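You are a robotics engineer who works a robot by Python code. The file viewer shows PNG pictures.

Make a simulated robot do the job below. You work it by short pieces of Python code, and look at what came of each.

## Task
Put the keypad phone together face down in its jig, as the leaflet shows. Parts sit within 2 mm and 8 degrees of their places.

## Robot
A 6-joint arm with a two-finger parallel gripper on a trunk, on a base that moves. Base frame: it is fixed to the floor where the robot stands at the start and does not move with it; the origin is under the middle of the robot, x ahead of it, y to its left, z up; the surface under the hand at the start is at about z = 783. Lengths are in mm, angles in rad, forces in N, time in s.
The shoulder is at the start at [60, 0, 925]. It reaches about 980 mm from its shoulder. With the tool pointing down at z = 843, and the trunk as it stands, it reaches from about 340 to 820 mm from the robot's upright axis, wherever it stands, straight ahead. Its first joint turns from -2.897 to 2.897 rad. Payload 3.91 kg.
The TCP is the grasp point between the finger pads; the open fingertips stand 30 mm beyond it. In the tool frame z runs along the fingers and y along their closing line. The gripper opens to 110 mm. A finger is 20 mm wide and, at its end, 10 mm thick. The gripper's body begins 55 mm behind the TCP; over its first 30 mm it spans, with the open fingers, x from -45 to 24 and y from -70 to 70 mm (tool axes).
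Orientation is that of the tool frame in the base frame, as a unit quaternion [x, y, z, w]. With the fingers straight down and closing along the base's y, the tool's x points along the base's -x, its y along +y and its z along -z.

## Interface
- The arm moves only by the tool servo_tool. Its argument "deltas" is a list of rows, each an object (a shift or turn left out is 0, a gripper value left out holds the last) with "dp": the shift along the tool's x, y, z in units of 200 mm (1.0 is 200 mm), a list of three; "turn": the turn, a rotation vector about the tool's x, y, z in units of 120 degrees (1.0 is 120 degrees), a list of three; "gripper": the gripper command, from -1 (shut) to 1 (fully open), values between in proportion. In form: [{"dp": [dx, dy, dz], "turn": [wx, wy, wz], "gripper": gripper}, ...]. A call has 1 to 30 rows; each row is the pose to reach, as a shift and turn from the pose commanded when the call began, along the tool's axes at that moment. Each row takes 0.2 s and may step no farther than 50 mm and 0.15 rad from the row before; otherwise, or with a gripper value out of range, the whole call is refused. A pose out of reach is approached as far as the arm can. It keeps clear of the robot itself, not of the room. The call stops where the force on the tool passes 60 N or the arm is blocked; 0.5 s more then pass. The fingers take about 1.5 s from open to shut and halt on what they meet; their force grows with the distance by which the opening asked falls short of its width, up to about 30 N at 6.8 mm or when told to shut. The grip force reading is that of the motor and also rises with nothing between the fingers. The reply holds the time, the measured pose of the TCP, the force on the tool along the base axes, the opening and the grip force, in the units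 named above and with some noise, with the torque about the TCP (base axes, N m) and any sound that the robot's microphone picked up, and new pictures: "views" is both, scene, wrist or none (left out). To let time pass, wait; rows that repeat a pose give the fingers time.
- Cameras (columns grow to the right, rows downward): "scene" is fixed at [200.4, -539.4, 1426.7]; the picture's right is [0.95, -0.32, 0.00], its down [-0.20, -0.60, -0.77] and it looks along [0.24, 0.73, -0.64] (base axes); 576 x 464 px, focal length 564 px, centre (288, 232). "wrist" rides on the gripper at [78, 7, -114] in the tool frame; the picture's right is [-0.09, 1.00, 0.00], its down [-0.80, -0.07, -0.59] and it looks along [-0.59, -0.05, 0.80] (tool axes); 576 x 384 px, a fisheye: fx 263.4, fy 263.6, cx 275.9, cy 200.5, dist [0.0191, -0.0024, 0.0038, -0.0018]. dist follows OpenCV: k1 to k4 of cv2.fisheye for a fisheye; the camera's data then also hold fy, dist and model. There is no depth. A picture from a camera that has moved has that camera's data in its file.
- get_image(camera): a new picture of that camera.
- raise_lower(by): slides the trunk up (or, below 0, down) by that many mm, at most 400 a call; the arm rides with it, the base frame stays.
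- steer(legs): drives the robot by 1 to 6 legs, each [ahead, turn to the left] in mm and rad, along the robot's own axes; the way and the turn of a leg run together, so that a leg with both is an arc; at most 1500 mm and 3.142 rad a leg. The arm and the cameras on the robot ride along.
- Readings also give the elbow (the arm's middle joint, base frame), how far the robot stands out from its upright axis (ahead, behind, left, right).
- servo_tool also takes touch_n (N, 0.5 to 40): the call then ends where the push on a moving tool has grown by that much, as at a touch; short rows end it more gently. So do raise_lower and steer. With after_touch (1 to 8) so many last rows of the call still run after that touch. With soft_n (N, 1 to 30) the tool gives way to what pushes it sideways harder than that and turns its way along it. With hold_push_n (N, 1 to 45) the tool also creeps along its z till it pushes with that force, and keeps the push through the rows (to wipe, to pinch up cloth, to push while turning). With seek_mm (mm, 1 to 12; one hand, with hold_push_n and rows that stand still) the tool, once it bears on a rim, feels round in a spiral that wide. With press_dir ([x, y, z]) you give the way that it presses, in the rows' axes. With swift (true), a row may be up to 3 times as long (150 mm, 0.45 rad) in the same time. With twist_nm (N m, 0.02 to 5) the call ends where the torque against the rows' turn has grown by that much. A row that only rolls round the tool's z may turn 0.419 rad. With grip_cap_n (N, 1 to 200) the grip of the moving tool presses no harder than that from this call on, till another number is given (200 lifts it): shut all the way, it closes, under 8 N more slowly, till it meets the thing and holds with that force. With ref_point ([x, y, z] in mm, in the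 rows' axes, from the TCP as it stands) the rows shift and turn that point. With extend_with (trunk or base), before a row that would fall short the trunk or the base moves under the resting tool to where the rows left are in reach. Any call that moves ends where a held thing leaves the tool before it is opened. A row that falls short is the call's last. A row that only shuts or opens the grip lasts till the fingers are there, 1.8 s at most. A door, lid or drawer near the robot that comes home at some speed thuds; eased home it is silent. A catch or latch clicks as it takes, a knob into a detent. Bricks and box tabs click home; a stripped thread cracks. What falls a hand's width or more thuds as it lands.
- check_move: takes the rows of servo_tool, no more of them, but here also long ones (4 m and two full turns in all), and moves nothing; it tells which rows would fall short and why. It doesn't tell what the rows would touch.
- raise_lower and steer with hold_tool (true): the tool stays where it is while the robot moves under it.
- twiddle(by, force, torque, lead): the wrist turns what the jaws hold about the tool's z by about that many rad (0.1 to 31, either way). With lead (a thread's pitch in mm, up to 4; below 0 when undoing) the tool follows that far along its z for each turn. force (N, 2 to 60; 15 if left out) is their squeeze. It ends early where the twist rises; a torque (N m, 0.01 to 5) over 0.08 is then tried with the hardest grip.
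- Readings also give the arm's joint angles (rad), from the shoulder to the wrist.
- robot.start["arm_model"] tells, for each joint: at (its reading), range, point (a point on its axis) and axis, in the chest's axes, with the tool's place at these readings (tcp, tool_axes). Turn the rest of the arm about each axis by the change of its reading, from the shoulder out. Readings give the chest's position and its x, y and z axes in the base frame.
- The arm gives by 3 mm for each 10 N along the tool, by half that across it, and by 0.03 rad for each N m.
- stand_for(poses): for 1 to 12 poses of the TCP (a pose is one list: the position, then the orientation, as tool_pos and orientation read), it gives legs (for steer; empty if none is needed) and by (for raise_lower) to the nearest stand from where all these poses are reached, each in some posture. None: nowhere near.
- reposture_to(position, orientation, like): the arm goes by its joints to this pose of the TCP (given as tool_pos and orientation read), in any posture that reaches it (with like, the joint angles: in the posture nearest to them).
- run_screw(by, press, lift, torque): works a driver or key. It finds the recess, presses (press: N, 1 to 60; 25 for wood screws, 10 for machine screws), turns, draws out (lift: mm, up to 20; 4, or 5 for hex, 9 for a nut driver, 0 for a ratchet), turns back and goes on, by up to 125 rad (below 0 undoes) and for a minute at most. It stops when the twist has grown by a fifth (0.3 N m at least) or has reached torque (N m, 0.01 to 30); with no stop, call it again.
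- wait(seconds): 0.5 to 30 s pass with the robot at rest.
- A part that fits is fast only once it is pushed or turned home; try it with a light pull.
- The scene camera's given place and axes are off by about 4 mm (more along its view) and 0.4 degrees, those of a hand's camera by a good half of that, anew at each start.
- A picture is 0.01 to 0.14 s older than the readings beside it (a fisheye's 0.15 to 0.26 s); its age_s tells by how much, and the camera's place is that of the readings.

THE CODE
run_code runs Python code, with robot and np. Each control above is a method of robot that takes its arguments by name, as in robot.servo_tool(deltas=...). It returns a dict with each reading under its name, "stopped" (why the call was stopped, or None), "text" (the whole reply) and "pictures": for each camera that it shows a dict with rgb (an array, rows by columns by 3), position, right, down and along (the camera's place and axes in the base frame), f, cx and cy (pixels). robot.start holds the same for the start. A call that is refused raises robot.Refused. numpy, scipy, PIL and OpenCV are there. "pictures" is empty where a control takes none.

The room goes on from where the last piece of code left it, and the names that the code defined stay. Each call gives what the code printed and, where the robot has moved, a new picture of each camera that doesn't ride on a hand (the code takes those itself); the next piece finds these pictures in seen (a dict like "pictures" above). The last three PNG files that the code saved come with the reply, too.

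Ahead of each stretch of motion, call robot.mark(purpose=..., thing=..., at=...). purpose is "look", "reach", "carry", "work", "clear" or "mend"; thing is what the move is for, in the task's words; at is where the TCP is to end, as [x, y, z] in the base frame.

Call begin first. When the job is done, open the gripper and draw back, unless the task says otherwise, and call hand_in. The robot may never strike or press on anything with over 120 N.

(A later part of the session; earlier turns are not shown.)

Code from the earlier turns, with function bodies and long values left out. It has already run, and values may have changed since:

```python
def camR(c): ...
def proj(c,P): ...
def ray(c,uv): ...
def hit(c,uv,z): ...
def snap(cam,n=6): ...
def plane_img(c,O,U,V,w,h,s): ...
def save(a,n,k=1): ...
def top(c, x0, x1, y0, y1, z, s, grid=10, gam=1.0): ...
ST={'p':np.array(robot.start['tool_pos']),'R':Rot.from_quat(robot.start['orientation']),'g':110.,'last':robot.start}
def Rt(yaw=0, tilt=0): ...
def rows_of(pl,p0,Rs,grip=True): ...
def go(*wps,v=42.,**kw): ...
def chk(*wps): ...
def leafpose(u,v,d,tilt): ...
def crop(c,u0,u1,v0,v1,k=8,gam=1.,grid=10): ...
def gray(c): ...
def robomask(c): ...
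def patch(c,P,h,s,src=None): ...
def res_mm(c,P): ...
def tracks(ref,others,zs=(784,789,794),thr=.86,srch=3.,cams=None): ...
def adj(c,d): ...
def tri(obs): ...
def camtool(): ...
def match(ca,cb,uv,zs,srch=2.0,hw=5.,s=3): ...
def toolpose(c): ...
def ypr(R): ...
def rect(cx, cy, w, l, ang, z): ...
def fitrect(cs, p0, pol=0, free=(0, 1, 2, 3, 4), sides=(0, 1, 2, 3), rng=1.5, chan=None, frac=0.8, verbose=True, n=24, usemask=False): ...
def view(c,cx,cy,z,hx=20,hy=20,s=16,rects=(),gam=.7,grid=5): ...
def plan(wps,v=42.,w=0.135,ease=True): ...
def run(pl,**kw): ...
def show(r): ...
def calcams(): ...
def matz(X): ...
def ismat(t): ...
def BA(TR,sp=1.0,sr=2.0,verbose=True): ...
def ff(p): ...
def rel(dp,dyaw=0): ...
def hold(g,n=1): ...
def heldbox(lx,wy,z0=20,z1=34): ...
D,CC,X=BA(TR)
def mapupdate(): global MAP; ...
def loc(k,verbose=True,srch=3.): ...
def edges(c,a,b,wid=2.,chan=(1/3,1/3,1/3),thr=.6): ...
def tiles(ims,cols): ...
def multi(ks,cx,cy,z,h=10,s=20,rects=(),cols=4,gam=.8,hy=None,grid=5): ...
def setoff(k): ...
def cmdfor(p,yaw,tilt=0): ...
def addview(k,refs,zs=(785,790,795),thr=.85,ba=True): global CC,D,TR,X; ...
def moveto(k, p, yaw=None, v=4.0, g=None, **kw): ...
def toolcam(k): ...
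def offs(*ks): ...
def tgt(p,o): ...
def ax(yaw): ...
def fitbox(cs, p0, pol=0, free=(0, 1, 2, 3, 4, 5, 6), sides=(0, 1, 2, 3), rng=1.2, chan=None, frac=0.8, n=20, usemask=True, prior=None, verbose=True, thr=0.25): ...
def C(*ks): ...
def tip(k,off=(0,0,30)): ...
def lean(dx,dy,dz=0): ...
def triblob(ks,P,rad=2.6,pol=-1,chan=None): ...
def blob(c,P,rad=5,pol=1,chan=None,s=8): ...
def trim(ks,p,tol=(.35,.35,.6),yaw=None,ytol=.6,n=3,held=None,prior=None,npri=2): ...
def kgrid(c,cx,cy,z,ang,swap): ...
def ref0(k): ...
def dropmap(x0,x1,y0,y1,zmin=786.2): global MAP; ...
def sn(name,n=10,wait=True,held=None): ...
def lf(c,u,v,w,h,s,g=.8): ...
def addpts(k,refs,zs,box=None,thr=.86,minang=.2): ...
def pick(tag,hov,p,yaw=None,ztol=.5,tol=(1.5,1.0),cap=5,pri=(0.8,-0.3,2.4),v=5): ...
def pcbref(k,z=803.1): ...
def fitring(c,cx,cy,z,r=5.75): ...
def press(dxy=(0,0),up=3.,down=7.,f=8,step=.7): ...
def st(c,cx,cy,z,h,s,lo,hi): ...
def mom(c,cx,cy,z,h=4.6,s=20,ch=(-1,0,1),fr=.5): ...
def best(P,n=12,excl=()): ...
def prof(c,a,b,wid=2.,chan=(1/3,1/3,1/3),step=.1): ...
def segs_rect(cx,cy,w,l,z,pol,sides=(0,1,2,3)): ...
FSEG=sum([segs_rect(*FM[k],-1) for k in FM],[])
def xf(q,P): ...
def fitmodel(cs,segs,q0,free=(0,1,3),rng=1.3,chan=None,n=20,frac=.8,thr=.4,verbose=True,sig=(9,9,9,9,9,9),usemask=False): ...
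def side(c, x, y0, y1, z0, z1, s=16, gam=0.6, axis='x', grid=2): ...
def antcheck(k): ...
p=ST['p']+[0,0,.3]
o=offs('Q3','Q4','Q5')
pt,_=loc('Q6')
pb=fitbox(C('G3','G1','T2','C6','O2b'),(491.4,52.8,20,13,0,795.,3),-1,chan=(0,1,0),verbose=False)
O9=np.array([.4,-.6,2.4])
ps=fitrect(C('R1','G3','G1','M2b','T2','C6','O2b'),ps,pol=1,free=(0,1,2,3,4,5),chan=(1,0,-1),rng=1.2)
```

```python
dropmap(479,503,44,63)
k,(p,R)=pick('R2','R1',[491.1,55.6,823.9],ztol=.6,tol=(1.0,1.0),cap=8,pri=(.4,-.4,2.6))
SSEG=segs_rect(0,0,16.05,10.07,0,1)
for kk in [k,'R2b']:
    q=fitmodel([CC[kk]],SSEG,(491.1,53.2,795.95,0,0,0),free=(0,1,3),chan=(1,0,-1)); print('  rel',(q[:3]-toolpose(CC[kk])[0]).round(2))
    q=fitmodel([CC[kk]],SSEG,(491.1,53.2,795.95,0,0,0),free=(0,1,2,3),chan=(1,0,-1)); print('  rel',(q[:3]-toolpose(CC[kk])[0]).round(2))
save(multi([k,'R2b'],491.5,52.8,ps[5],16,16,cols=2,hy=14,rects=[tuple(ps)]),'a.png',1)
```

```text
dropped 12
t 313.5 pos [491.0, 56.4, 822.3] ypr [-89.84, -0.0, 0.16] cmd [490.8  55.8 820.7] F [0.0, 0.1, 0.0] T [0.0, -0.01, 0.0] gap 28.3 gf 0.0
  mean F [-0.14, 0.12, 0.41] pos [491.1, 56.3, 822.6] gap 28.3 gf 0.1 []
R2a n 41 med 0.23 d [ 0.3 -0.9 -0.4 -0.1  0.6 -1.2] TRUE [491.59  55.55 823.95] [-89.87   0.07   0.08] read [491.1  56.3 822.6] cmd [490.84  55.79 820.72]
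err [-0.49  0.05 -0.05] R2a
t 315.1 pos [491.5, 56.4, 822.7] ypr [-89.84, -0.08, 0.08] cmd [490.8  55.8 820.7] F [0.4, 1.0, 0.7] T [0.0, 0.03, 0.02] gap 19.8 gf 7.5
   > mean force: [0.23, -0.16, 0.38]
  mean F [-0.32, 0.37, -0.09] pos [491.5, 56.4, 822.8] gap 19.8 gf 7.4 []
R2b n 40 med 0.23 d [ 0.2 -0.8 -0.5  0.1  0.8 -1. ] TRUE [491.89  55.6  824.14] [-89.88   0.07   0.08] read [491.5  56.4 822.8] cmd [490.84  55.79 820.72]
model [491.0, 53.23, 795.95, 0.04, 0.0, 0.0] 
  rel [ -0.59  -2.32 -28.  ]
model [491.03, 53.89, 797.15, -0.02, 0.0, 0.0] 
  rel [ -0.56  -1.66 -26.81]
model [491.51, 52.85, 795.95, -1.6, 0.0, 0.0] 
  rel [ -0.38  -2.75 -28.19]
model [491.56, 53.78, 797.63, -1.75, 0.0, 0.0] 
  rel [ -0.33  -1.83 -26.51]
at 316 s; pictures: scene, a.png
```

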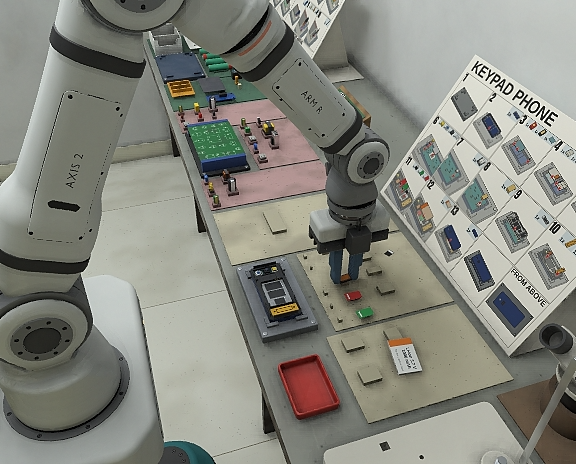

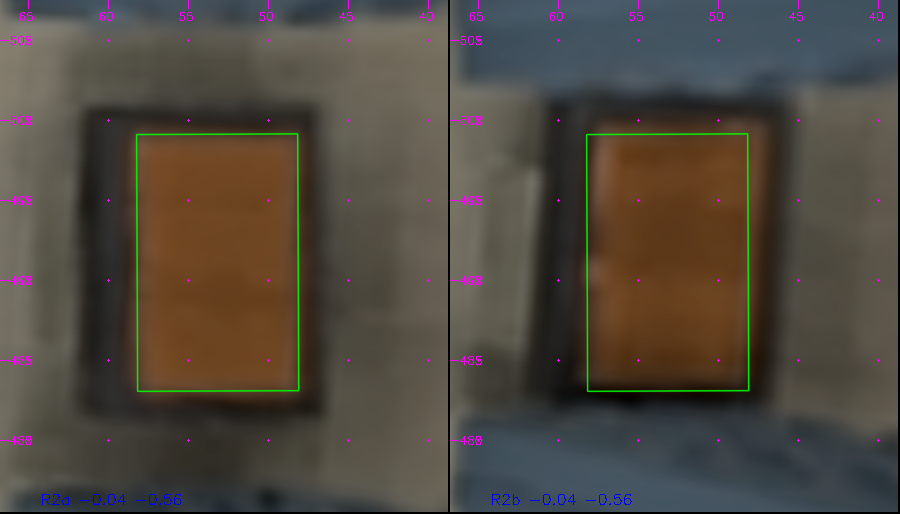

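```python
sn('R2c',20); loc('R2c')
for kk in [k,'R2b','R2c']:
    for ch in [(1,0,-1),(1,0,0)]:
        q=fitmodel([CC[kk]],SSEG,(491.3,53.1,796.3,0,0,0),free=(0,1,3,4),chan=ch,sig=(9,9,9,20,20,20),frac=.85)
    for xx in [484,487,491,495,498.5]:
        print('   x',xx,edges(CC[kk],(xx,42,795.5),(xx,64,795.5),1.,(0,1,0),1.2))
save(tiles([st(CC[kk],491.5,52.8,795.5,14,22,10,160) for kk in [k,'R2c']],2),'a.png',1)
```

```text
mean F [0.08, 0.32, 0.22] pos [491.5, 56.3, 822.8] gap 19.8 gf 7.0 []
R2c n 41 med 0.21 d [ 0.2 -0.8 -0.5 -0.   0.9 -0.8] TRUE [491.87  55.6  824.16] [-89.88   0.07   0.09] read [491.5  56.3 822.8] cmd [490.84  55.79 820.72]
model [491.01, 53.42, 796.3, -0.57, 1.42, 0.0] 
model [491.05, 53.45, 796.3, -1.16, 2.12, 0.0] 
   x 484 [(46.0, -2.8), (48.0, 2.6), (58.0, -1.8), (62.0, 3.0)]
   x 487 [(46.3, -1.8), (47.8, 2.6), (58.4, -2.5), (61.8, 4.6)]
   x 491 [(46.1, -1.7), (47.9, 1.7), (58.0, -3.1), (61.5, 3.3)]
   x 495 [(46.4, -2.3), (47.9, 3.0), (58.3, -1.9), (60.4, -1.4), (61.8, 5.6)]
   x 498.5 [(46.3, -2.7), (47.7, 2.0), (58.2, -2.6), (61.5, 4.1)]
model [491.51, 53.03, 796.3, -0.81, -2.89, 0.0] 
model [491.53, 53.04, 796.3, -0.85, -2.99, 0.0] 
   x 484 [(46.0, -2.6), (48.0, 1.7), (62.0, 2.2)]
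   x 487 [(45.7, -2.4), (47.8, 2.9), (57.7, -1.7), (61.7, 4.9)]
   x 491 [(45.5, -2.1), (47.5, 2.4), (58.0, -2.9), (61.4, 5.1)]
   x 495 [(45.5, -2.2), (47.1, 2.5), (57.7, -3.8), (61.1, 5.9)]
   x 498.5 [(44.8, -2.4), (46.9, 2.2), (56.1, 1.4), (57.5, -4.0), (60.8, 2.7), (62.8, 1.5)]
model [491.48, 53.01, 796.3, -0.91, -2.98, 0.0] 
model [491.52, 53.03, 796.3, -0.87, -2.95, 0.0] 
   x 484 [(46.0, -2.6), (48.0, 1.8), (62.0, 2.3)]
   x 487 [(45.7, -2.3), (47.8, 2.9), (57.7, -1.7), (61.7, 4.6)]
   x 491 [(45.5, -2.1), (47.4, 2.5), (58.0, -2.9), (61.4, 4.9)]
   x 495 [(45.4, -2.3), (47.1, 2.6), (57.7, -3.8), (61.0, 6.1), (61.9, -1.4)]
   x 498.5 [(44.8, -2.4), (46.8, 2.1), (56.1, 1.3), (57.4, -3.7), (60.8, 3.0), (62.8, 1.5)]
at 316 s; pictures: scene, a.png
```

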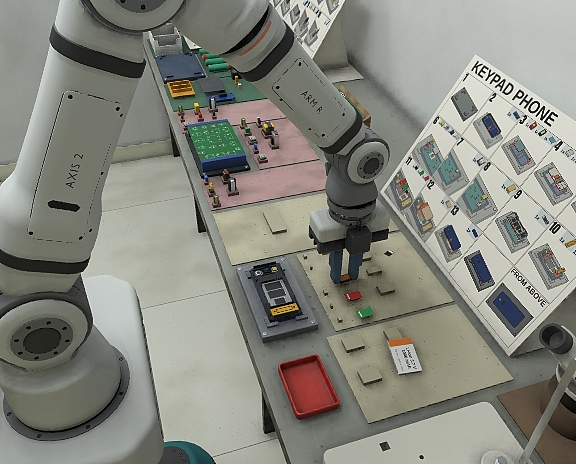

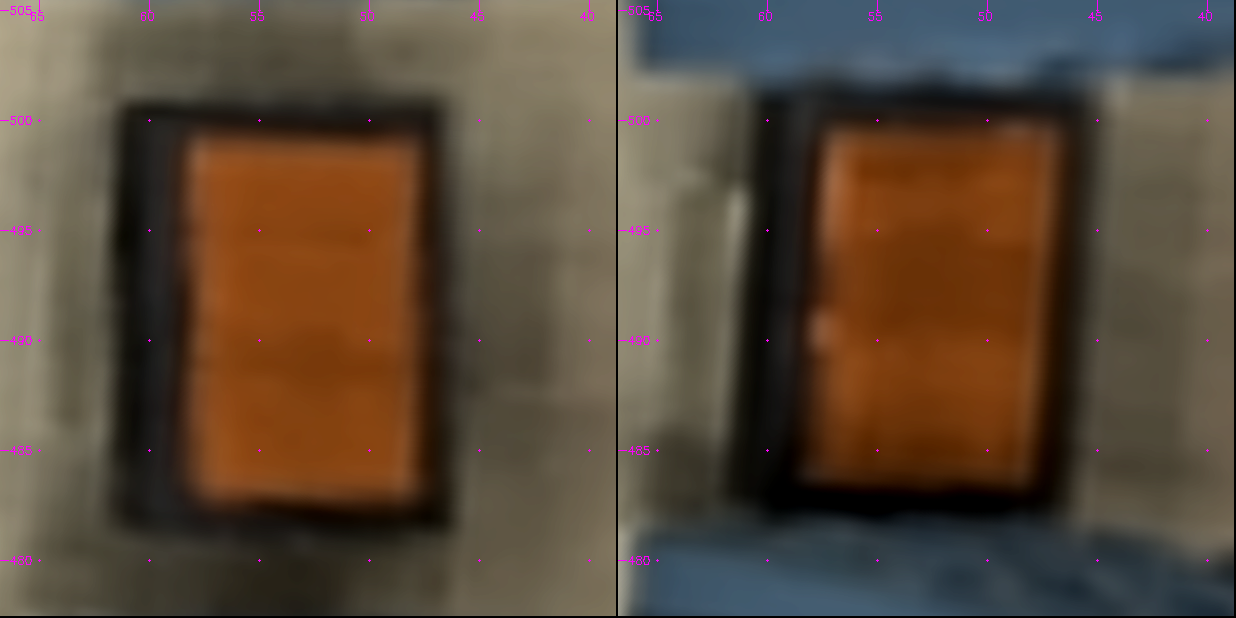

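```python
tp=np.array([375.2,83.55])
robot.mark(purpose="carry",thing="speaker",at=[tp[0],tp[1],838.3])
p0=ST['p'].copy(); O9=np.array([.5,-.5,2.5])
r=go((p0+[0,0,6],None,None,8),(p0+[-10,2,22],None,None,25),(tgt([tp[0]+14,tp[1]-2,853],O9),None,None),(tgt([tp[0],tp[1],849],O9),None,None,12),(tgt([tp[0],tp[1],843],O9),None,None,6))
sn('R3',12,held=(22,22)); pt,_=loc('R3')
qf=fitmodel([CC['R3']],FSEG,(375.2,52.9,803.9,0.2,0,0),free=(0,1,3),usemask=True,verbose=2)
q=fitmodel([CC['R3']],SSEG,(pt[0]-.37,pt[1]-2.4,pt[2]-27.3,0,-5,0),free=(0,1,3,4),chan=(1,0,-1),sig=(9,9,9,20,20,20)); print('  rel',(q[:3]-pt).round(2))
save(tiles([st(CC['R3'],375,81,808,20,16,10,170),st(CC['R3'],375,81,pt[2]-27.8,20,16,10,170)],2),'a.png',1)
```

```text
t 318.2 pos [375.4, 83.4, 842.7] ypr [-89.84, -0.08, 0.08] cmd [374.7  84.  840.5] F [0.1, -0.7, -0.3] T [-0.02, -0.03, 0.01] gap 19.8 gf 7.6
  mean F [0.01, -0.35, -0.11] pos [376.0, 82.9, 842.3] gap 19.8 gf 7.6 []
R3 n 67 med 0.17 d [ 0.3  0.2  0.8  0.6 -1.3 -1.8] TRUE [375.35  83.14 843.97] [-89.88   0.09   0.07] read [376.   82.9 842.3] cmd [374.7   84.05 840.5 ]
model [374.76, 52.75, 803.9, 0.51, 0.0, 0.0] [(2, 17, -0.3), (4, 17, -0.3), (6, 18, -0.15), (8, 20, -0.1), (9, 19, -0.1), (11, 19, -0.2)]
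model [375.39, 81.43, 816.67, 0.45, -0.16, 0.0] 
  rel [  0.04  -1.71 -27.3 ]
at 319 s; pictures: scene, a.png
```

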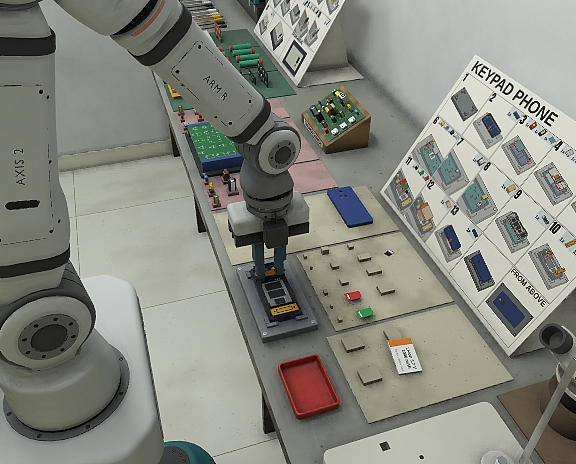

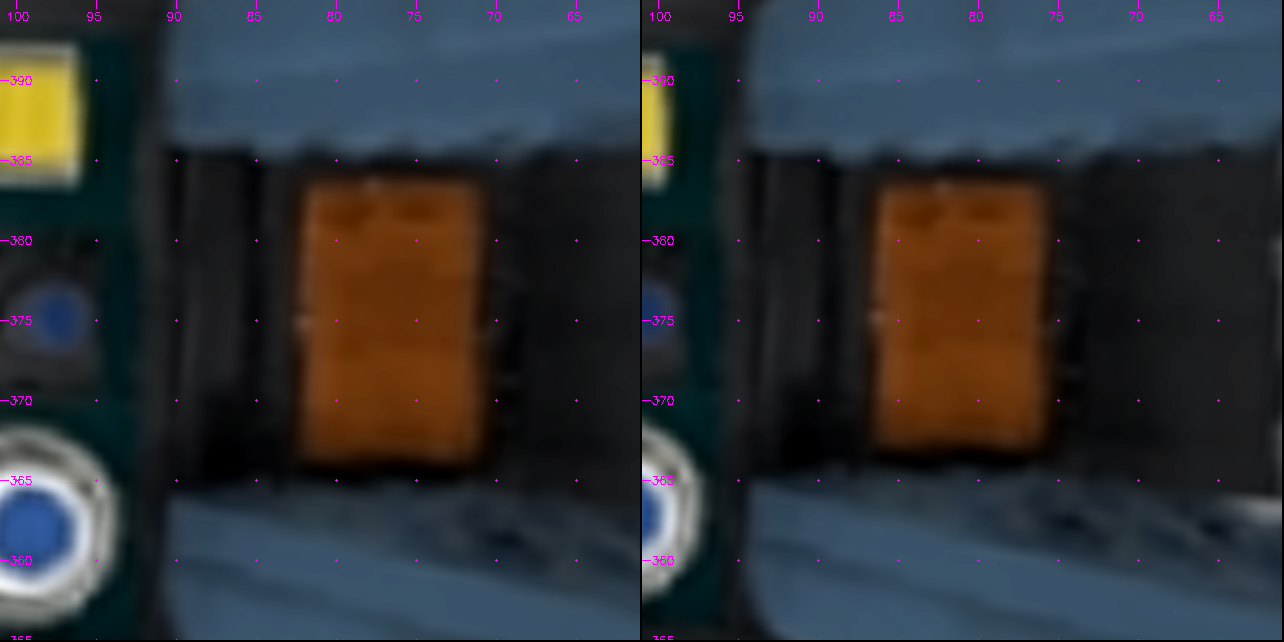

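```python
print('motor',mom(CC['R3'],361.65,98,804.8))
r=go((ST['p']+[-0.1,0.1,-2.5],None,None,1.5))
sn('R4',10,held=(22,22)); pt,_=loc('R4'); print('motor',mom(CC['R4'],361.65,98,804.8))
q=fitmodel([CC['R4']],SSEG,(pt[0],pt[1]-2.2,pt[2]-28.1,0,0,0),free=(0,1,3),chan=(1,0,-1))
e=np.array([375.15,81.05])-q[:2]; print(e)
if abs(e).max()<.42:
    r=go((ST['p']+[0,0,-5.5],None,None,.6),touch_n=4)
    sn('R5',10,held=(22,22)); pt,_=loc('R5')
    q=fitmodel([CC['R5']],SSEG,(pt[0],pt[1]-2.2,pt[2]-28.1,0,0,0),free=(0,1,3),chan=(1,0,-1)); print('  rel',(q[:3]-pt).round(2))
    save(tiles([st(CC['R5'],375,81,808,20,16,10,170)],1),'a.png',1)
```

```text
motor (array([361.39,  97.79]), array([5.18, 5.36]), np.float64(93.0))
t 319.5 pos [376.4, 82.1, 838.4] ypr [-89.84, -0.08, 0.08] cmd [374.6  84.1 838. ] F [0.6, 0.7, 0.0] T [0.0, -0.01, -0.04] gap 19.8 gf 7.1
  mean F [0.33, -0.08, 0.06] pos [376.5, 82.6, 838.4] gap 19.8 gf 7.7 []
R4 n 67 med 0.15 d [-0.6 -0.4 -0.   0.4 -0.5 -1. ] TRUE [375.41  82.76 841.34] [-89.87   0.07   0.09] read [376.5  82.6 838.4] cmd [374.6   84.15 838.  ]
motor (array([361.29,  97.69]), array([5.27, 5.38]), np.float64(170.0))
model [375.41, 80.59, 813.24, 0.63, 0.0, 0.0] 
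[-0.26452666  0.45715362]
at 320 s; pictures: scene
```

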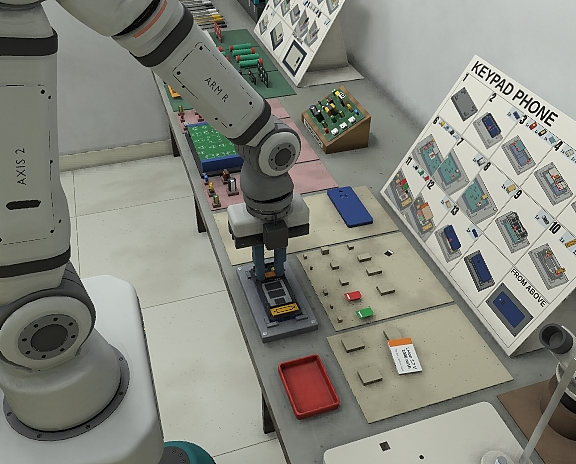

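```python
def nudge(d):
    q,R=rel(d); r=robot.servo_tool(deltas=rows_of([(q,R,0)],ST['p'],ST['R'],False)); ST['p']=q; ST['last']=r; show(r); return r
nudge([-0.52,0.25,0])
sn('R5',10,held=(22,22)); pt,_=loc('R5'); print('motor',mom(CC['R5'],361.65,98,804.8))
qf=fitmodel([CC['R5']],FSEG,(375.2,52.9,803.9,0.2,0,0),free=(0,1),usemask=True,verbose=2)
q=fitmodel([CC['R5']],SSEG,(pt[0],pt[1]-2.2,pt[2]-28.1,0,0,0),free=(0,1,3),chan=(1,0,-1))
print(edges(CC['R5'],(375,84,808),(375,94,808),6.,(1/3,1/3,1/3),.25))
save(tiles([st(CC['R5'],375,81,808,20,20,5,90)],1),'a.png',1)
```

```text
t 320.2 pos [376.5, 82.6, 838.3] ypr [-89.84, -0.08, 0.08] cmd [374.1  84.4 838. ] F [-0.1, -0.2, 0.0] T [0.01, -0.04, 0.02] gap 19.8 gf 7.5
  mean F [-0.15, 0.16, -0.07] pos [376.5, 82.6, 838.3] gap 19.8 gf 7.3 []
R5 n 66 med 0.14 d [-0.6 -0.4 -0.1  0.4 -0.6 -1.2] TRUE [375.45  82.77 841.37] [-89.86   0.06   0.07] read [376.5  82.6 838.3] cmd [374.08  84.4  838.  ]
motor (array([361.33,  97.68]), array([5.27, 5.39]), np.float64(161.0))
model [374.86, 52.58, 803.9, 0.2, 0.0, 0.0] [(2, 17, -0.2), (4, 17, 0.1), (6, 18, -0.2), (8, 20, -0.35), (9, 14, -0.05), (11, 15, -0.2)]
model [375.46, 80.62, 813.27, 0.43, 0.0, 0.0] 
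[(85.4, -0.9), (86.8, 0.8), (88.3, 0.3), (89.7, -0.6), (90.6, 1.2), (92.3, -0.8)]
at 321 s; pictures: scene, a.png
```

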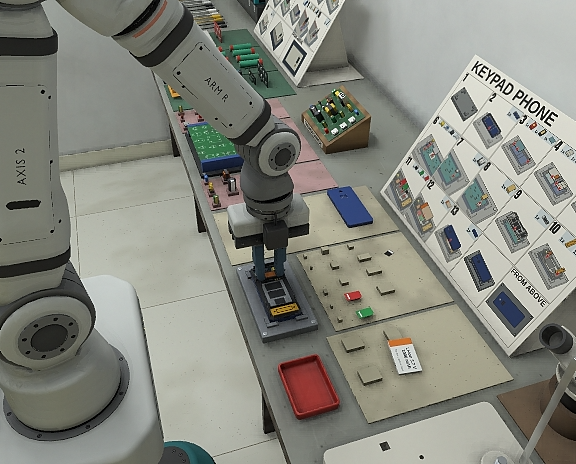

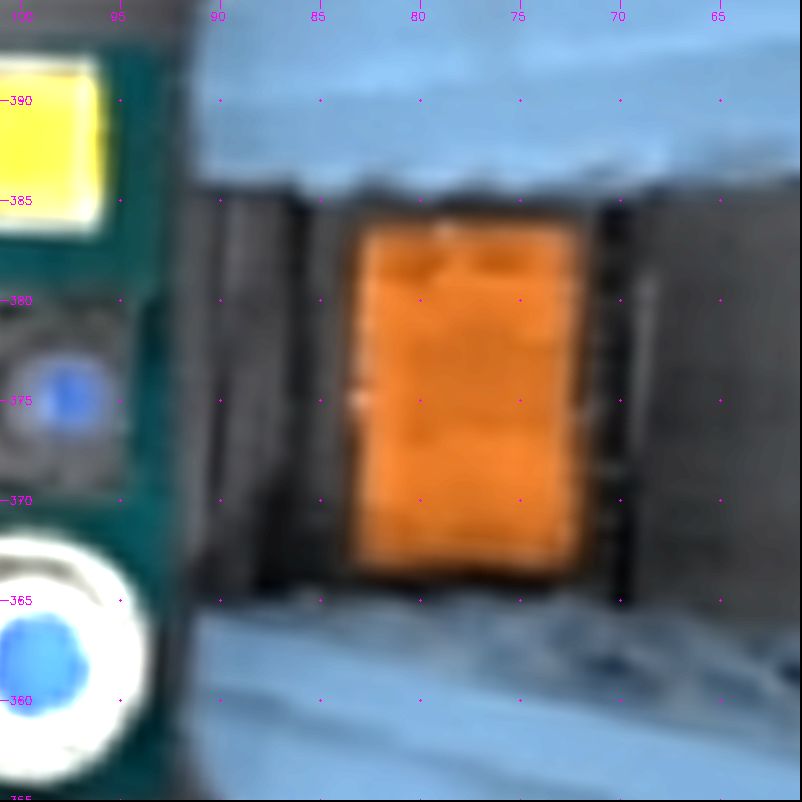

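```python
nudge([-0.05,0.1,-0.8])
def spk(k):
    sn(k,10,held=(22,22)); pt,_=loc(k); print('motor',mom(CC[k],361.65,98,804.8)[0])
    qf=fitmodel([CC[k]],FSEG,(375.2,52.9,803.9,0.2,0,0),free=(0,1),usemask=True)
    q=fitmodel([CC[k]],SSEG,(pt[0],pt[1]-2.2,pt[2]-28.1,0,0,0),free=(0,1,3),chan=(1,0,-1)); print('  rel',(q[:3]-pt).round(2))
    print(edges(CC[k],(375,84,808),(375,94,808),6.,(1/3,1/3,1/3),.25))
    save(tiles([st(CC[k],375,81,808,20,20,5,90)],1),'a.png',1); return q
q=spk('R6')
```

```text
t 321.1 pos [374.2, 84.4, 839.2] ypr [-89.84, -0.0, 0.16] cmd [374.   84.5 837.2] F [-0.1, -0.3, -0.3] T [0.02, 0.04, -0.01] gap 19.8 gf 7.8
  mean F [0.14, 0.12, -0.43] pos [374.2, 84.3, 839.2] gap 19.8 gf 7.3 []
R6 n 66 med 0.14 d [ 0.4  0.5 -0.4  0.5 -0.7  0.2] TRUE [374.53  83.11 841.19] [-89.86   0.05   0.09] read [374.2  84.3 839.2] cmd [374.03  84.5  837.2 ]
motor [361.4   97.85]
model [374.9, 52.47, 803.9, 0.2, 0.0, 0.0] 
model [374.55, 80.95, 813.09, 0.57, 0.0, 0.0] 
  rel [  0.02  -2.16 -28.1 ]
[(84.1, -0.3), (85.9, -1.0), (87.2, 0.5), (88.3, 0.9), (89.7, -0.7), (90.6, 1.1), (91.9, -0.7)]
at 322 s; pictures: scene, a.png
```

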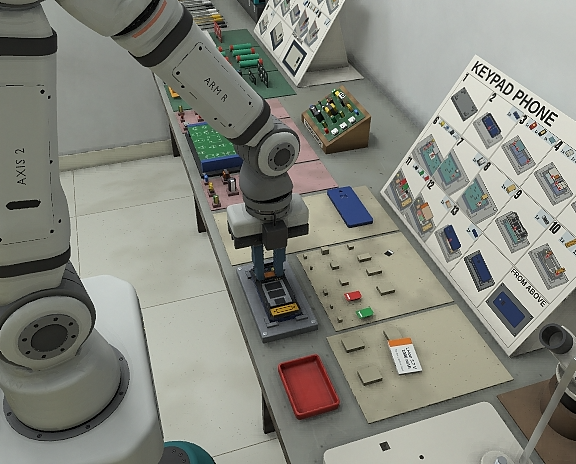

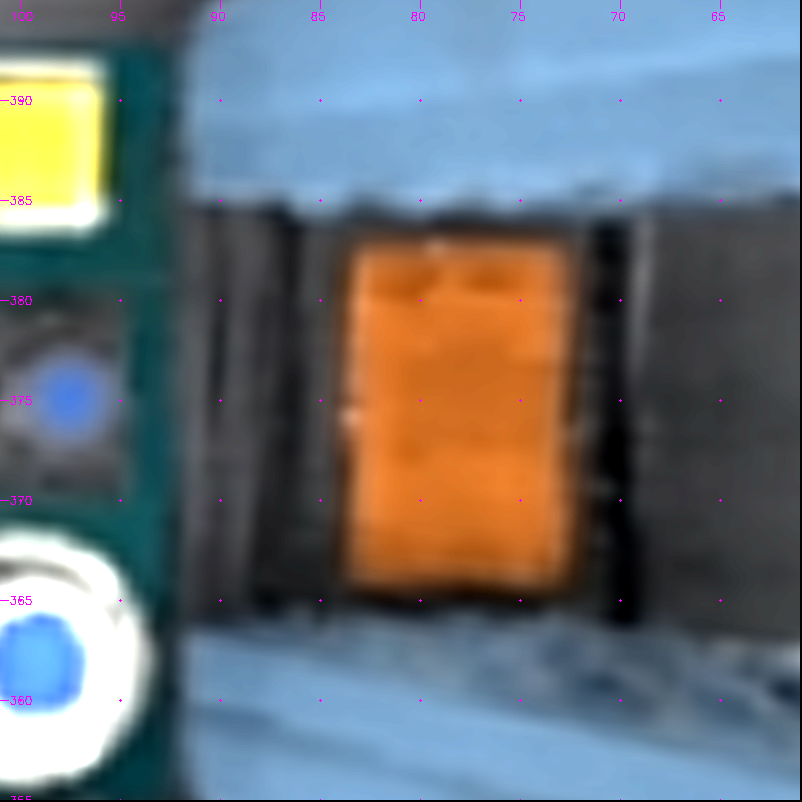

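```python
r=go((ST['p']+[0.12,0,-.6],None,None,.6),(ST['p']+[0.12,0,-5.5],None,None,.6),touch_n=4)
q=spk('R7')
```

```text
t 323.8 pos [375.4, 83.6, 834.9] ypr [-89.84, -0.08, 0.08] cmd [374.2  84.5 834.9] F [-0.6, -1.4, 0.7] T [-0.01, 0.0, -0.03] gap 19.8 gf 7.2
   > stopped in row 8: the force on the tool changed by as much as was asked; the commanded pose now lies on the row's line, as far along as the tool got
  mean F [-0.07, -0.13, 0.92] pos [375.4, 83.6, 835.0] gap 19.8 gf 7.4 []
R7 n 64 med 0.16 d [ 0.5  0.7 -0.5 -0.   1.2  0.4] TRUE [375.02  83.51 837.97] [-89.86   0.02   0.08] read [375.4  83.6 835. ] cmd [374.15  84.5  834.9 ]
motor [361.38  97.94]
model [374.99, 52.63, 803.9, 0.2, 0.0, 0.0] 
model [375.04, 81.29, 809.87, 0.43, 0.0, 0.0] 
  rel [  0.02  -2.23 -28.1 ]
[(85.5, -2.3), (87.4, -0.8), (88.7, 1.6), (89.6, -0.9), (90.7, 0.8), (92.3, -1.2)]
at 324 s; pictures: scene, a.png
```

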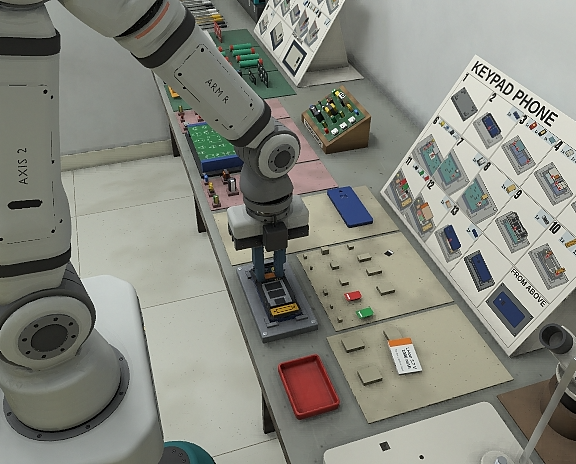

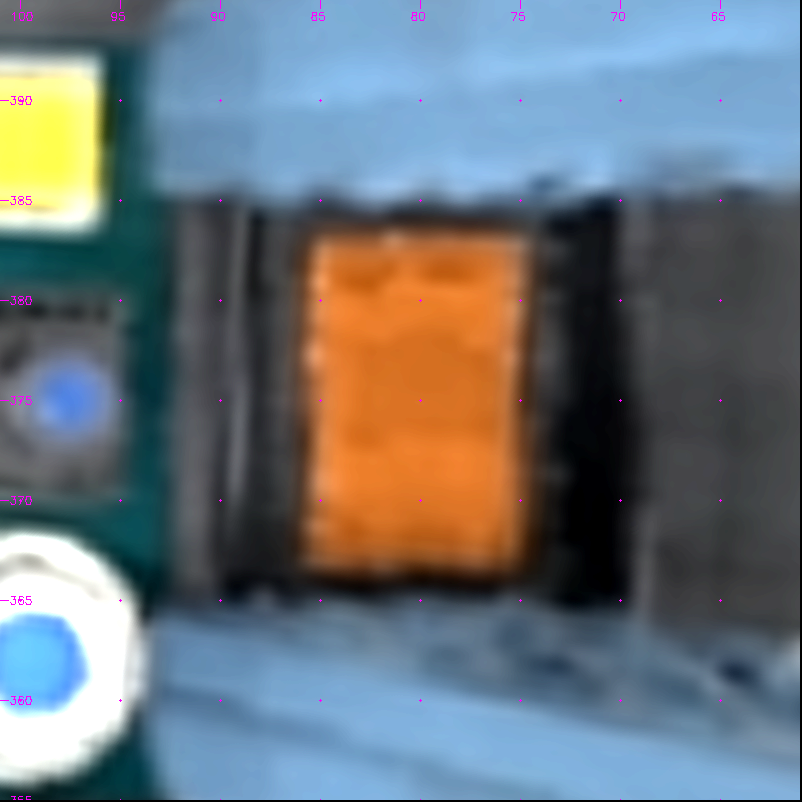

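```python
robot.mark(purpose="work",thing="speaker",at=[375,83.3,839.6])
p=ST['p']+[0,0,.6]
run([(p,ST['R'],23),(p+[0,0,2],ST['R'],23),(p+[0,-.3,4.6],ST['R'],23)],grip_cap_n=200)
sn('R8',10); pt,_=loc('R8')
q=fitmodel([CC['R8']],SSEG,(375,81.1,809.5,0,0,0),free=(0,1,3),chan=(1,0,-1))
save(tiles([st(CC['R8'],375,81,808,20,20,5,120)],1),'a.png',1)
if abs(q[0]-375)<.6 and abs(q[1]-81)<1.0:
    run(hold(0))
    r=go((ST['p']+[0,0,-7],None,None,.7),touch_n=8)
    sn('R9',6); loc('R9')
```

```text
t 325.2 pos [375.0, 85.0, 840.1] ypr [-89.84, -0.0, 0.16] cmd [374.2  84.2 840.1] F [-0.5, -0.9, 0.8] T [0.0, 0.0, 0.03] gap 23.4 gf 0.1
  mean F [0.41, 0.15, -0.02] pos [375.4, 85.1, 840.1] gap 23.4 gf 0.0 []
R8 n 65 med 0.14 d [-1.5  0.6 -0.3  0.3 -0.4 -0.6] TRUE [374.69  83.61 843.31] [-89.85   0.05   0.08] read [375.4  85.1 840.1] cmd [374.15  84.2  840.1 ]
model [374.97, 81.24, 809.5, 0.62, 0.0, 0.0] 
t 326.6 pos [375.4, 85.1, 839.8] ypr [-89.84, -0.08, 0.08] cmd [374.2  84.2 840.1] F [0.4, 1.1, -0.3] T [-0.04, 0.0, 0.01] gap 0.0 gf 20.5
   > mean force: [-0.3, -0.14, -0.12]
t 329.2 pos [374.5, 85.1, 837.5] ypr [-89.84, -0.08, 0.08] cmd [374.2  84.2 837.5] F [0.2, 0.1, 0.3] T [-0.03, 0.04, 0.0] gap 0.0 gf 20.2
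   > stopped in row 10: the force on the tool changed by as much as was asked; the commanded pose now lies on the row's line, as far along as the tool got
  mean F [-0.73, -0.12, 1.11] pos [374.5, 85.1, 837.5] gap 0.0 gf 21.2 []
R9 n 68 med 0.18 d [-0.8 -1.4  0.2  1.  -0.3 -1. ] TRUE [374.54  83.97 839.61] [-89.87   0.1    0.07] read [374.5  85.1 837.5] cmd [374.15  84.2  837.5 ]
at 330 s; pictures: scene, a.png
```

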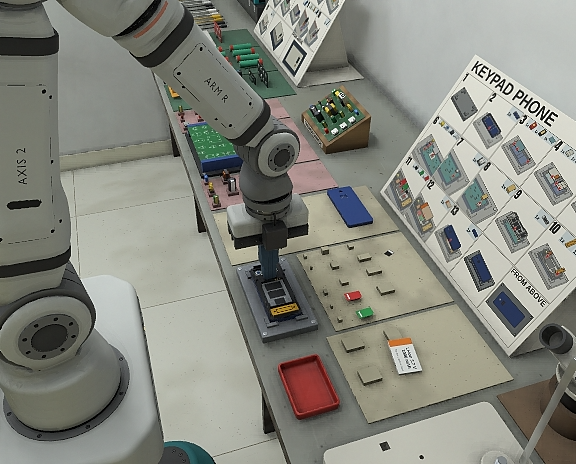

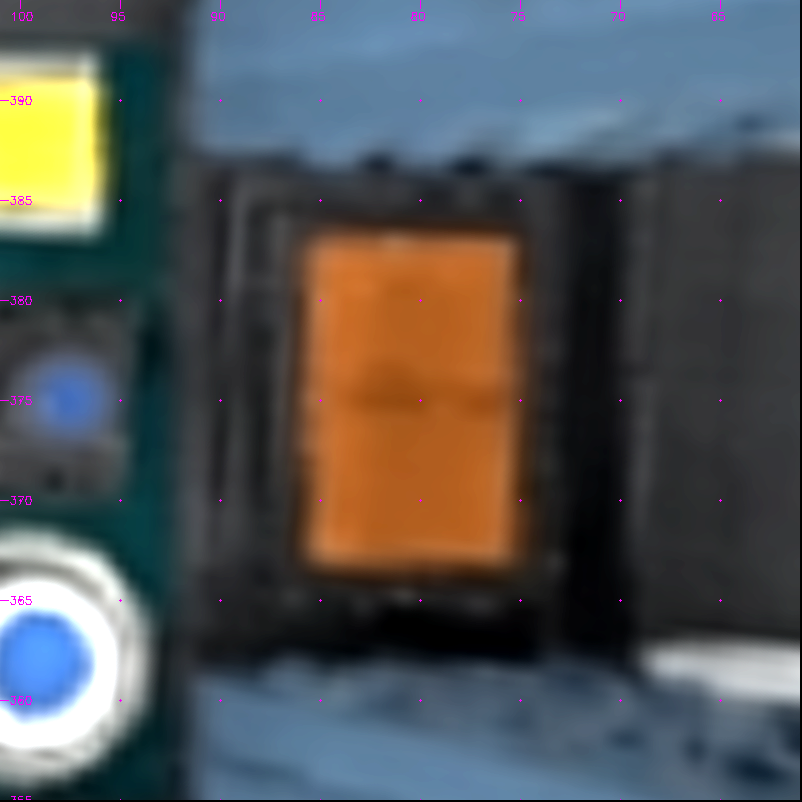

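```python
ks=best([490,17,793],6); print(ks)
save(multi(ks+['S1','B2'],490,17,792.8,18,9,cols=4,hy=16),'a.png',1)
ks2=best([493,-22,793],6); print(ks2)
save(multi(ks2+['S1','B2'],493,-22,792.8,18,9,cols=4,hy=16),'b.png',1)
ks3=best([594,95,786],8); print(ks3,[round(res_mm(CC[k],np.array([594,95,786])),2) for k in ks3])
save(multi(ks3,594,95,786,14,11,cols=4),'c.png',1)
```

```text
['Q2b', 'Q1', 'G3', 'G1', 'M2b', 'T2']
['T7', 'E1', 'Q2b', 'Q1', 'G3', 'N2b']
['R2b', 'R1', 'Q2b', 'Q1', 'G3', 'G1', 'C5', 'C2'] [np.float64(0.78), np.float64(0.8), np.float64(0.94), np.float64(0.95), np.float64(0.96), np.float64(0.97), np.float64(1.11), np.float64(1.12)]
at 330 s; pictures: a.png, b.png, c.png
```

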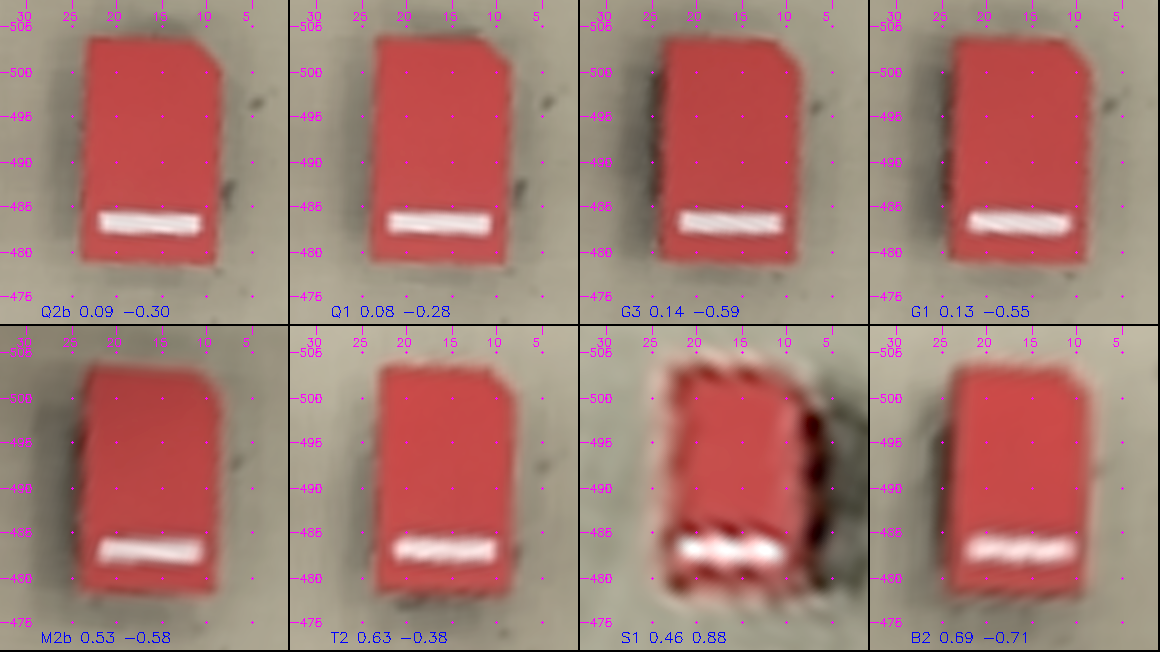

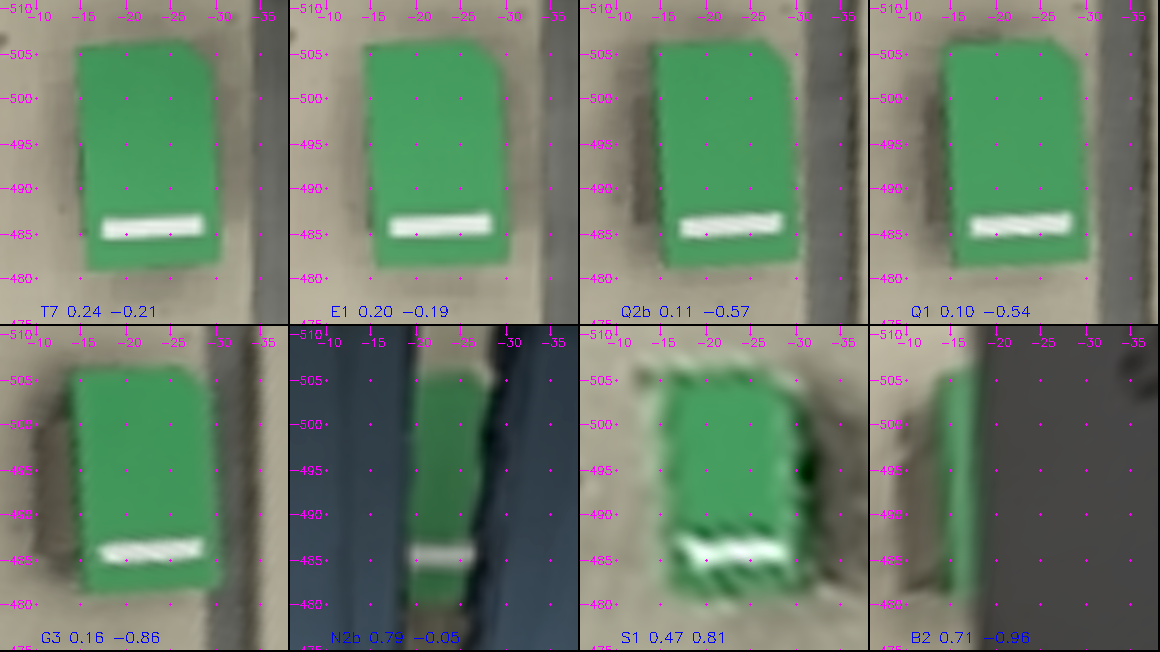

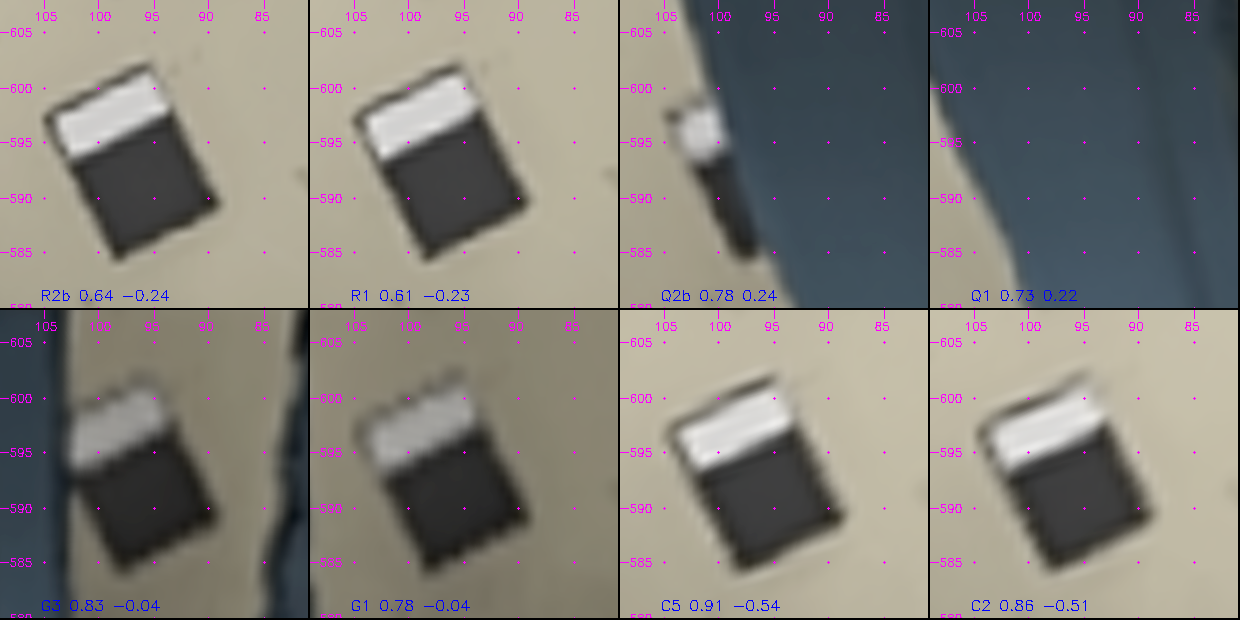

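```python
CSEG=[(np.array([12.5,7.5,0]),np.array([-12.5,7.5,0]),1),(np.array([-12.5,7.5,0]),np.array([-12.5,-7.5,0]),1),(np.array([-12.5,-7.5,0]),np.array([9.3,-7.5,0]),1),(np.array([12.5,-4.3,0]),np.array([12.5,7.5,0]),1)]
print(rect(0,0,2,4,0,0))
pr=fitrect(C('Q2b','Q1','G3','G1','M2b','T2','R1','R2b'),(491.2,16.1,25,15,-1.5,792.8),pol=1,free=(0,1,2,3,4,5),chan=(1,-1,0),frac=.6,usemask=True)
pg=fitrect(C('T7','E1','Q2b','Q1','G3','R1'),(493.9,-22.3,25,15,2.5,792.8),pol=1,free=(0,1,2,3,4,5),chan=(-1,1,0),frac=.6,usemask=True)
print('stripes')
fitrect(C('Q2b','Q1','G3','G1','M2b','T2','R1','R2b'),(483.1,16.3,2,11,-1.5,792.8),pol=1,free=(0,1,2,3,4,5),chan=(0,1,0),frac=.6,rng=.8,usemask=True)
fitrect(C('T7','E1','Q2b','Q1','G3','R1'),(485.8,-22.8,2,11,2.5,792.8),pol=1,free=(0,1,2,3,4,5),chan=(1,0,0),frac=.6,rng=.8,usemask=True)
psd=fitbox(C('R2b','R1','G1','C5','C2'),(593.3,96.9,15,11,24,786,1),-1,sides=(0,1,2),free=(0,1,3,4),frac=.55)
save(multi(['R2b','R1','G1','C5'],594,96,786,12,13,cols=4,rects=[tuple(psd[:6])]),'c.png',1)
```

```text
[[ 1.  2.  0.]
 [-1.  2.  0.]
 [-1. -2.  0.]
 [ 1. -2.  0.]]
rect [491.18  15.96  25.03  15.25  -1.54 792.4 ] n [192, 168, 192, 168] res [0.01, 0.0, -0.01, -0.0] mad 0.1
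rect [493.95 -22.53  24.92  15.16   2.76 792.32] n [120, 120, 120, 120] res [0.0, -0.0, 0.0, -0.0] mad 0.1
stripes
rect [483.14  16.29   2.15  11.07  -1.16 792.82] n [192, 192, 192, 192] res [0.0, -0.0, 0.0, 0.0] mad 0.1
rect [485.93 -22.86   2.11  10.98   3.07 792.62] n [120, 120, 120, 120] res [0.01, -0.0, -0.01, 0.0] mad 0.1
box [593.72, 96.86, 15.0, 10.59, 25.92, 786.0, 1.0] {(0, 0): (20, 0.1), (0, 1): (20, -0.1), (0, 2): (20, -0.11), (1, 0): (20, 0.1), (1, 1): (20, -0.15), (1, 2): (20, -0.16), (2, 0): (18, 0.01), (2, 1): (20, 0.0), (2, 2): (19, -0.02), (3, 0): (20, -0.35), (3, 1): (20, 0.29), (3, 2): (17, 0.28), (4, 0): (20, -0.4), (4, 1): (20, 0.29), (4, 2): (16, 0.29)}
at 330 s; pictures: c.png
```

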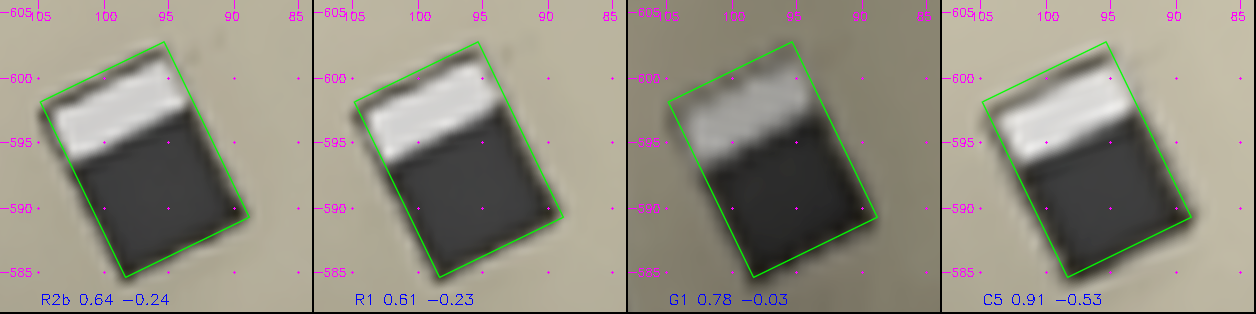

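```python
def cardp(c,ang,s):
    a=np.radians(ang); return np.array([c[0]+np.sin(a)*s,c[1]-np.cos(a)*s])
pk=cardp((491.15,16.05),-1.45,8.8); print(pk)
robot.mark(purpose="reach",thing="red SIM card",at=[pk[0],pk[1],821.6])
O9=np.array([.5,-.5,2.8])
r=go((ST['p']+[0,0,10],None,0,15),([402,66,851],None,25),([482,13,839],Rt(-91.45),33),(tgt([pk[0],pk[1],830],O9),Rt(-91.45),33,20),grip_cap_n=200)
sn('U1',12); loc('U1')
q=fitmodel([CC['U1']],CSEG,(491.15,16.05,792.7,-1.45,0,0),free=(0,1,3),chan=(1,-1,0),verbose=2)
save(multi(['U1'],491.15,12,792.7,26,14,cols=1,hy=20,rects=[(491.15,16.05,25,15,-1.45,792.7)]),'a.png',1)
```

```text
[490.92731976   7.25281787]
t 331.5 pos [492.0, 8.1, 827.8] ypr [-91.3, 0.08, 0.08] cmd [490.4   7.8 827.2] F [0.1, 0.2, -0.2] T [-0.03, 0.02, 0.01] gap 32.9 gf 0.1
  mean F [0.08, 0.25, 0.32] pos [491.8, 8.2, 827.8] gap 32.9 gf 0.0 []
U1 n 27 med 0.34 d [-0.6 -0.9 -0.4  0.5  1.4 -1. ] TRUE [490.93   7.35 829.59] [-91.41   0.06   0.31] read [491.8   8.2 827.8] cmd [490.43   7.75 827.2 ]
model [491.2, 16.34, 792.7, -1.72, 0.0, 0.0] [(0, 20, 0.1), (1, 20, -0.05), (2, 20, 0.1), (3, 20, -0.01)]
at 332 s; pictures: scene, a.png
```

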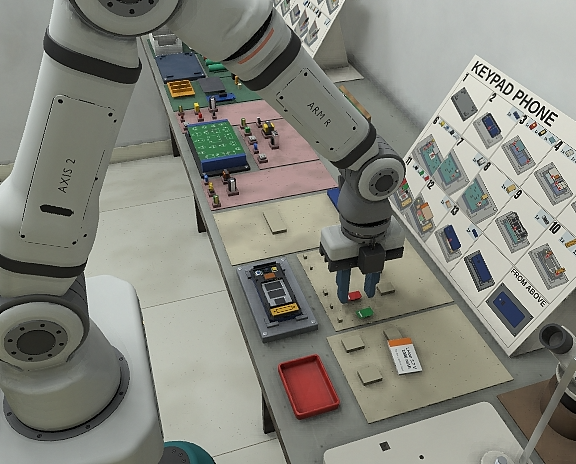

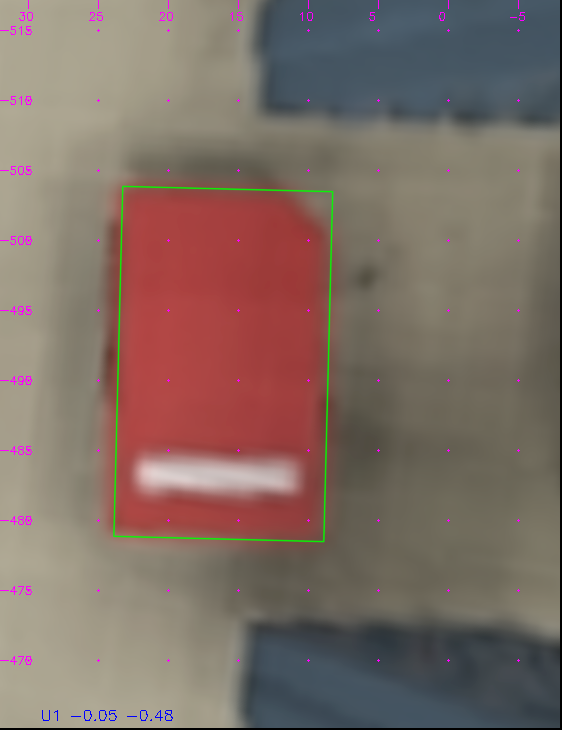

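```python
try: addpts('U1',['R1','R2a','Q1','G1','M1'],[785.,792.])
except Exception as e: print(e)
dropmap(476,506,6,26)
k,(p,R)=pick('U2','U1',[pk[0],pk[1]+.2,821.6],ztol=.55,tol=(.9,.7),cap=5,pri=(.5,-.4,2.7))
for kk in [k,'U2b']:
    q=fitmodel([CC[kk]],CSEG,(491.15,16.1,792.7,-1.45,0,0),free=(0,1,3,4),chan=(1,-1,0),verbose=2); print('  rel',(q[:3]-toolpose(CC[kk])[0]).round(2))
save(multi([k,'U2b'],491.15,14,792.7,18,16,cols=2,hy=16,rects=[(491.15,16.05,25,15,-1.45,792.7)]),'a.png',1)
```

```text
added 20
dropped 7
t 332.7 pos [490.5, 8.5, 818.2] ypr [-91.3, 0.08, 0.08] cmd [490.4   7.9 819.1] F [0.1, -0.3, 0.1] T [-0.02, -0.02, -0.04] gap 32.9 gf 0.0
  mean F [-0.08, -0.09, 0.03] pos [490.4, 8.6, 818.1] gap 32.9 gf 0.0 []
U2a n 43 med 0.17 d [ 0.2 -0.3  0.2  0.3  0.4  0.1] TRUE [491.1    7.41 820.68] [-91.39   0.06   0.28] read [490.4   8.6 818.1] cmd [490.43   7.86 819.11]
  mean F [0.07, 0.09, 0.35] pos [491.3, 7.8, 818.3] gap 32.9 gf 0.2 []
T32 n 42 med 0.15 d [-0.3 -0.5  0.1  0.4  1.   0.2] TRUE [491.06   7.5  821.21] [-91.42  -0.     0.31] read [491.3   7.8 818.3] cmd [490.43   7.86 819.67]
   moved [0.   0.   0.56] got [-0.03  0.09  0.53]
err [-0.14 -0.04  0.39] T32
t 335.9 pos [491.6, 7.8, 818.5] ypr [-91.3, 0.08, 0.08] cmd [490.4   7.9 819.7] F [0.2, 0.0, -0.3] T [-0.01, 0.02, 0.0] gap 24.4 gf 6.0
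   > mean force: [-0.06, -0.2, 0.23]
  mean F [-0.21, -0.22, 0.09] pos [491.6, 7.8, 818.5] gap 24.6 gf 6.0 []
U2b n 42 med 0.15 d [-0.4 -0.5  0.1  0.7  1.1  0.4] TRUE [491.33   7.54 821.32] [-91.42   0.01   0.28] read [491.6   7.8 818.5] cmd [490.43   7.86 819.67]
model [491.17, 16.32, 792.7, -1.58, 0.46, 0.0] [(0, 20, 0.11), (1, 20, -0.0), (2, 20, 0.1), (3, 20, 0.05)]
  rel [  0.1    8.82 -28.51]
model [491.63, 16.05, 792.7, -1.62, 1.91, 0.0] [(0, 20, 0.21), (1, 20, 0.05), (2, 20, 0.1), (3, 20, 0.1)]
  rel [  0.3    8.51 -28.62]
at 336 s; pictures: scene, a.png
```

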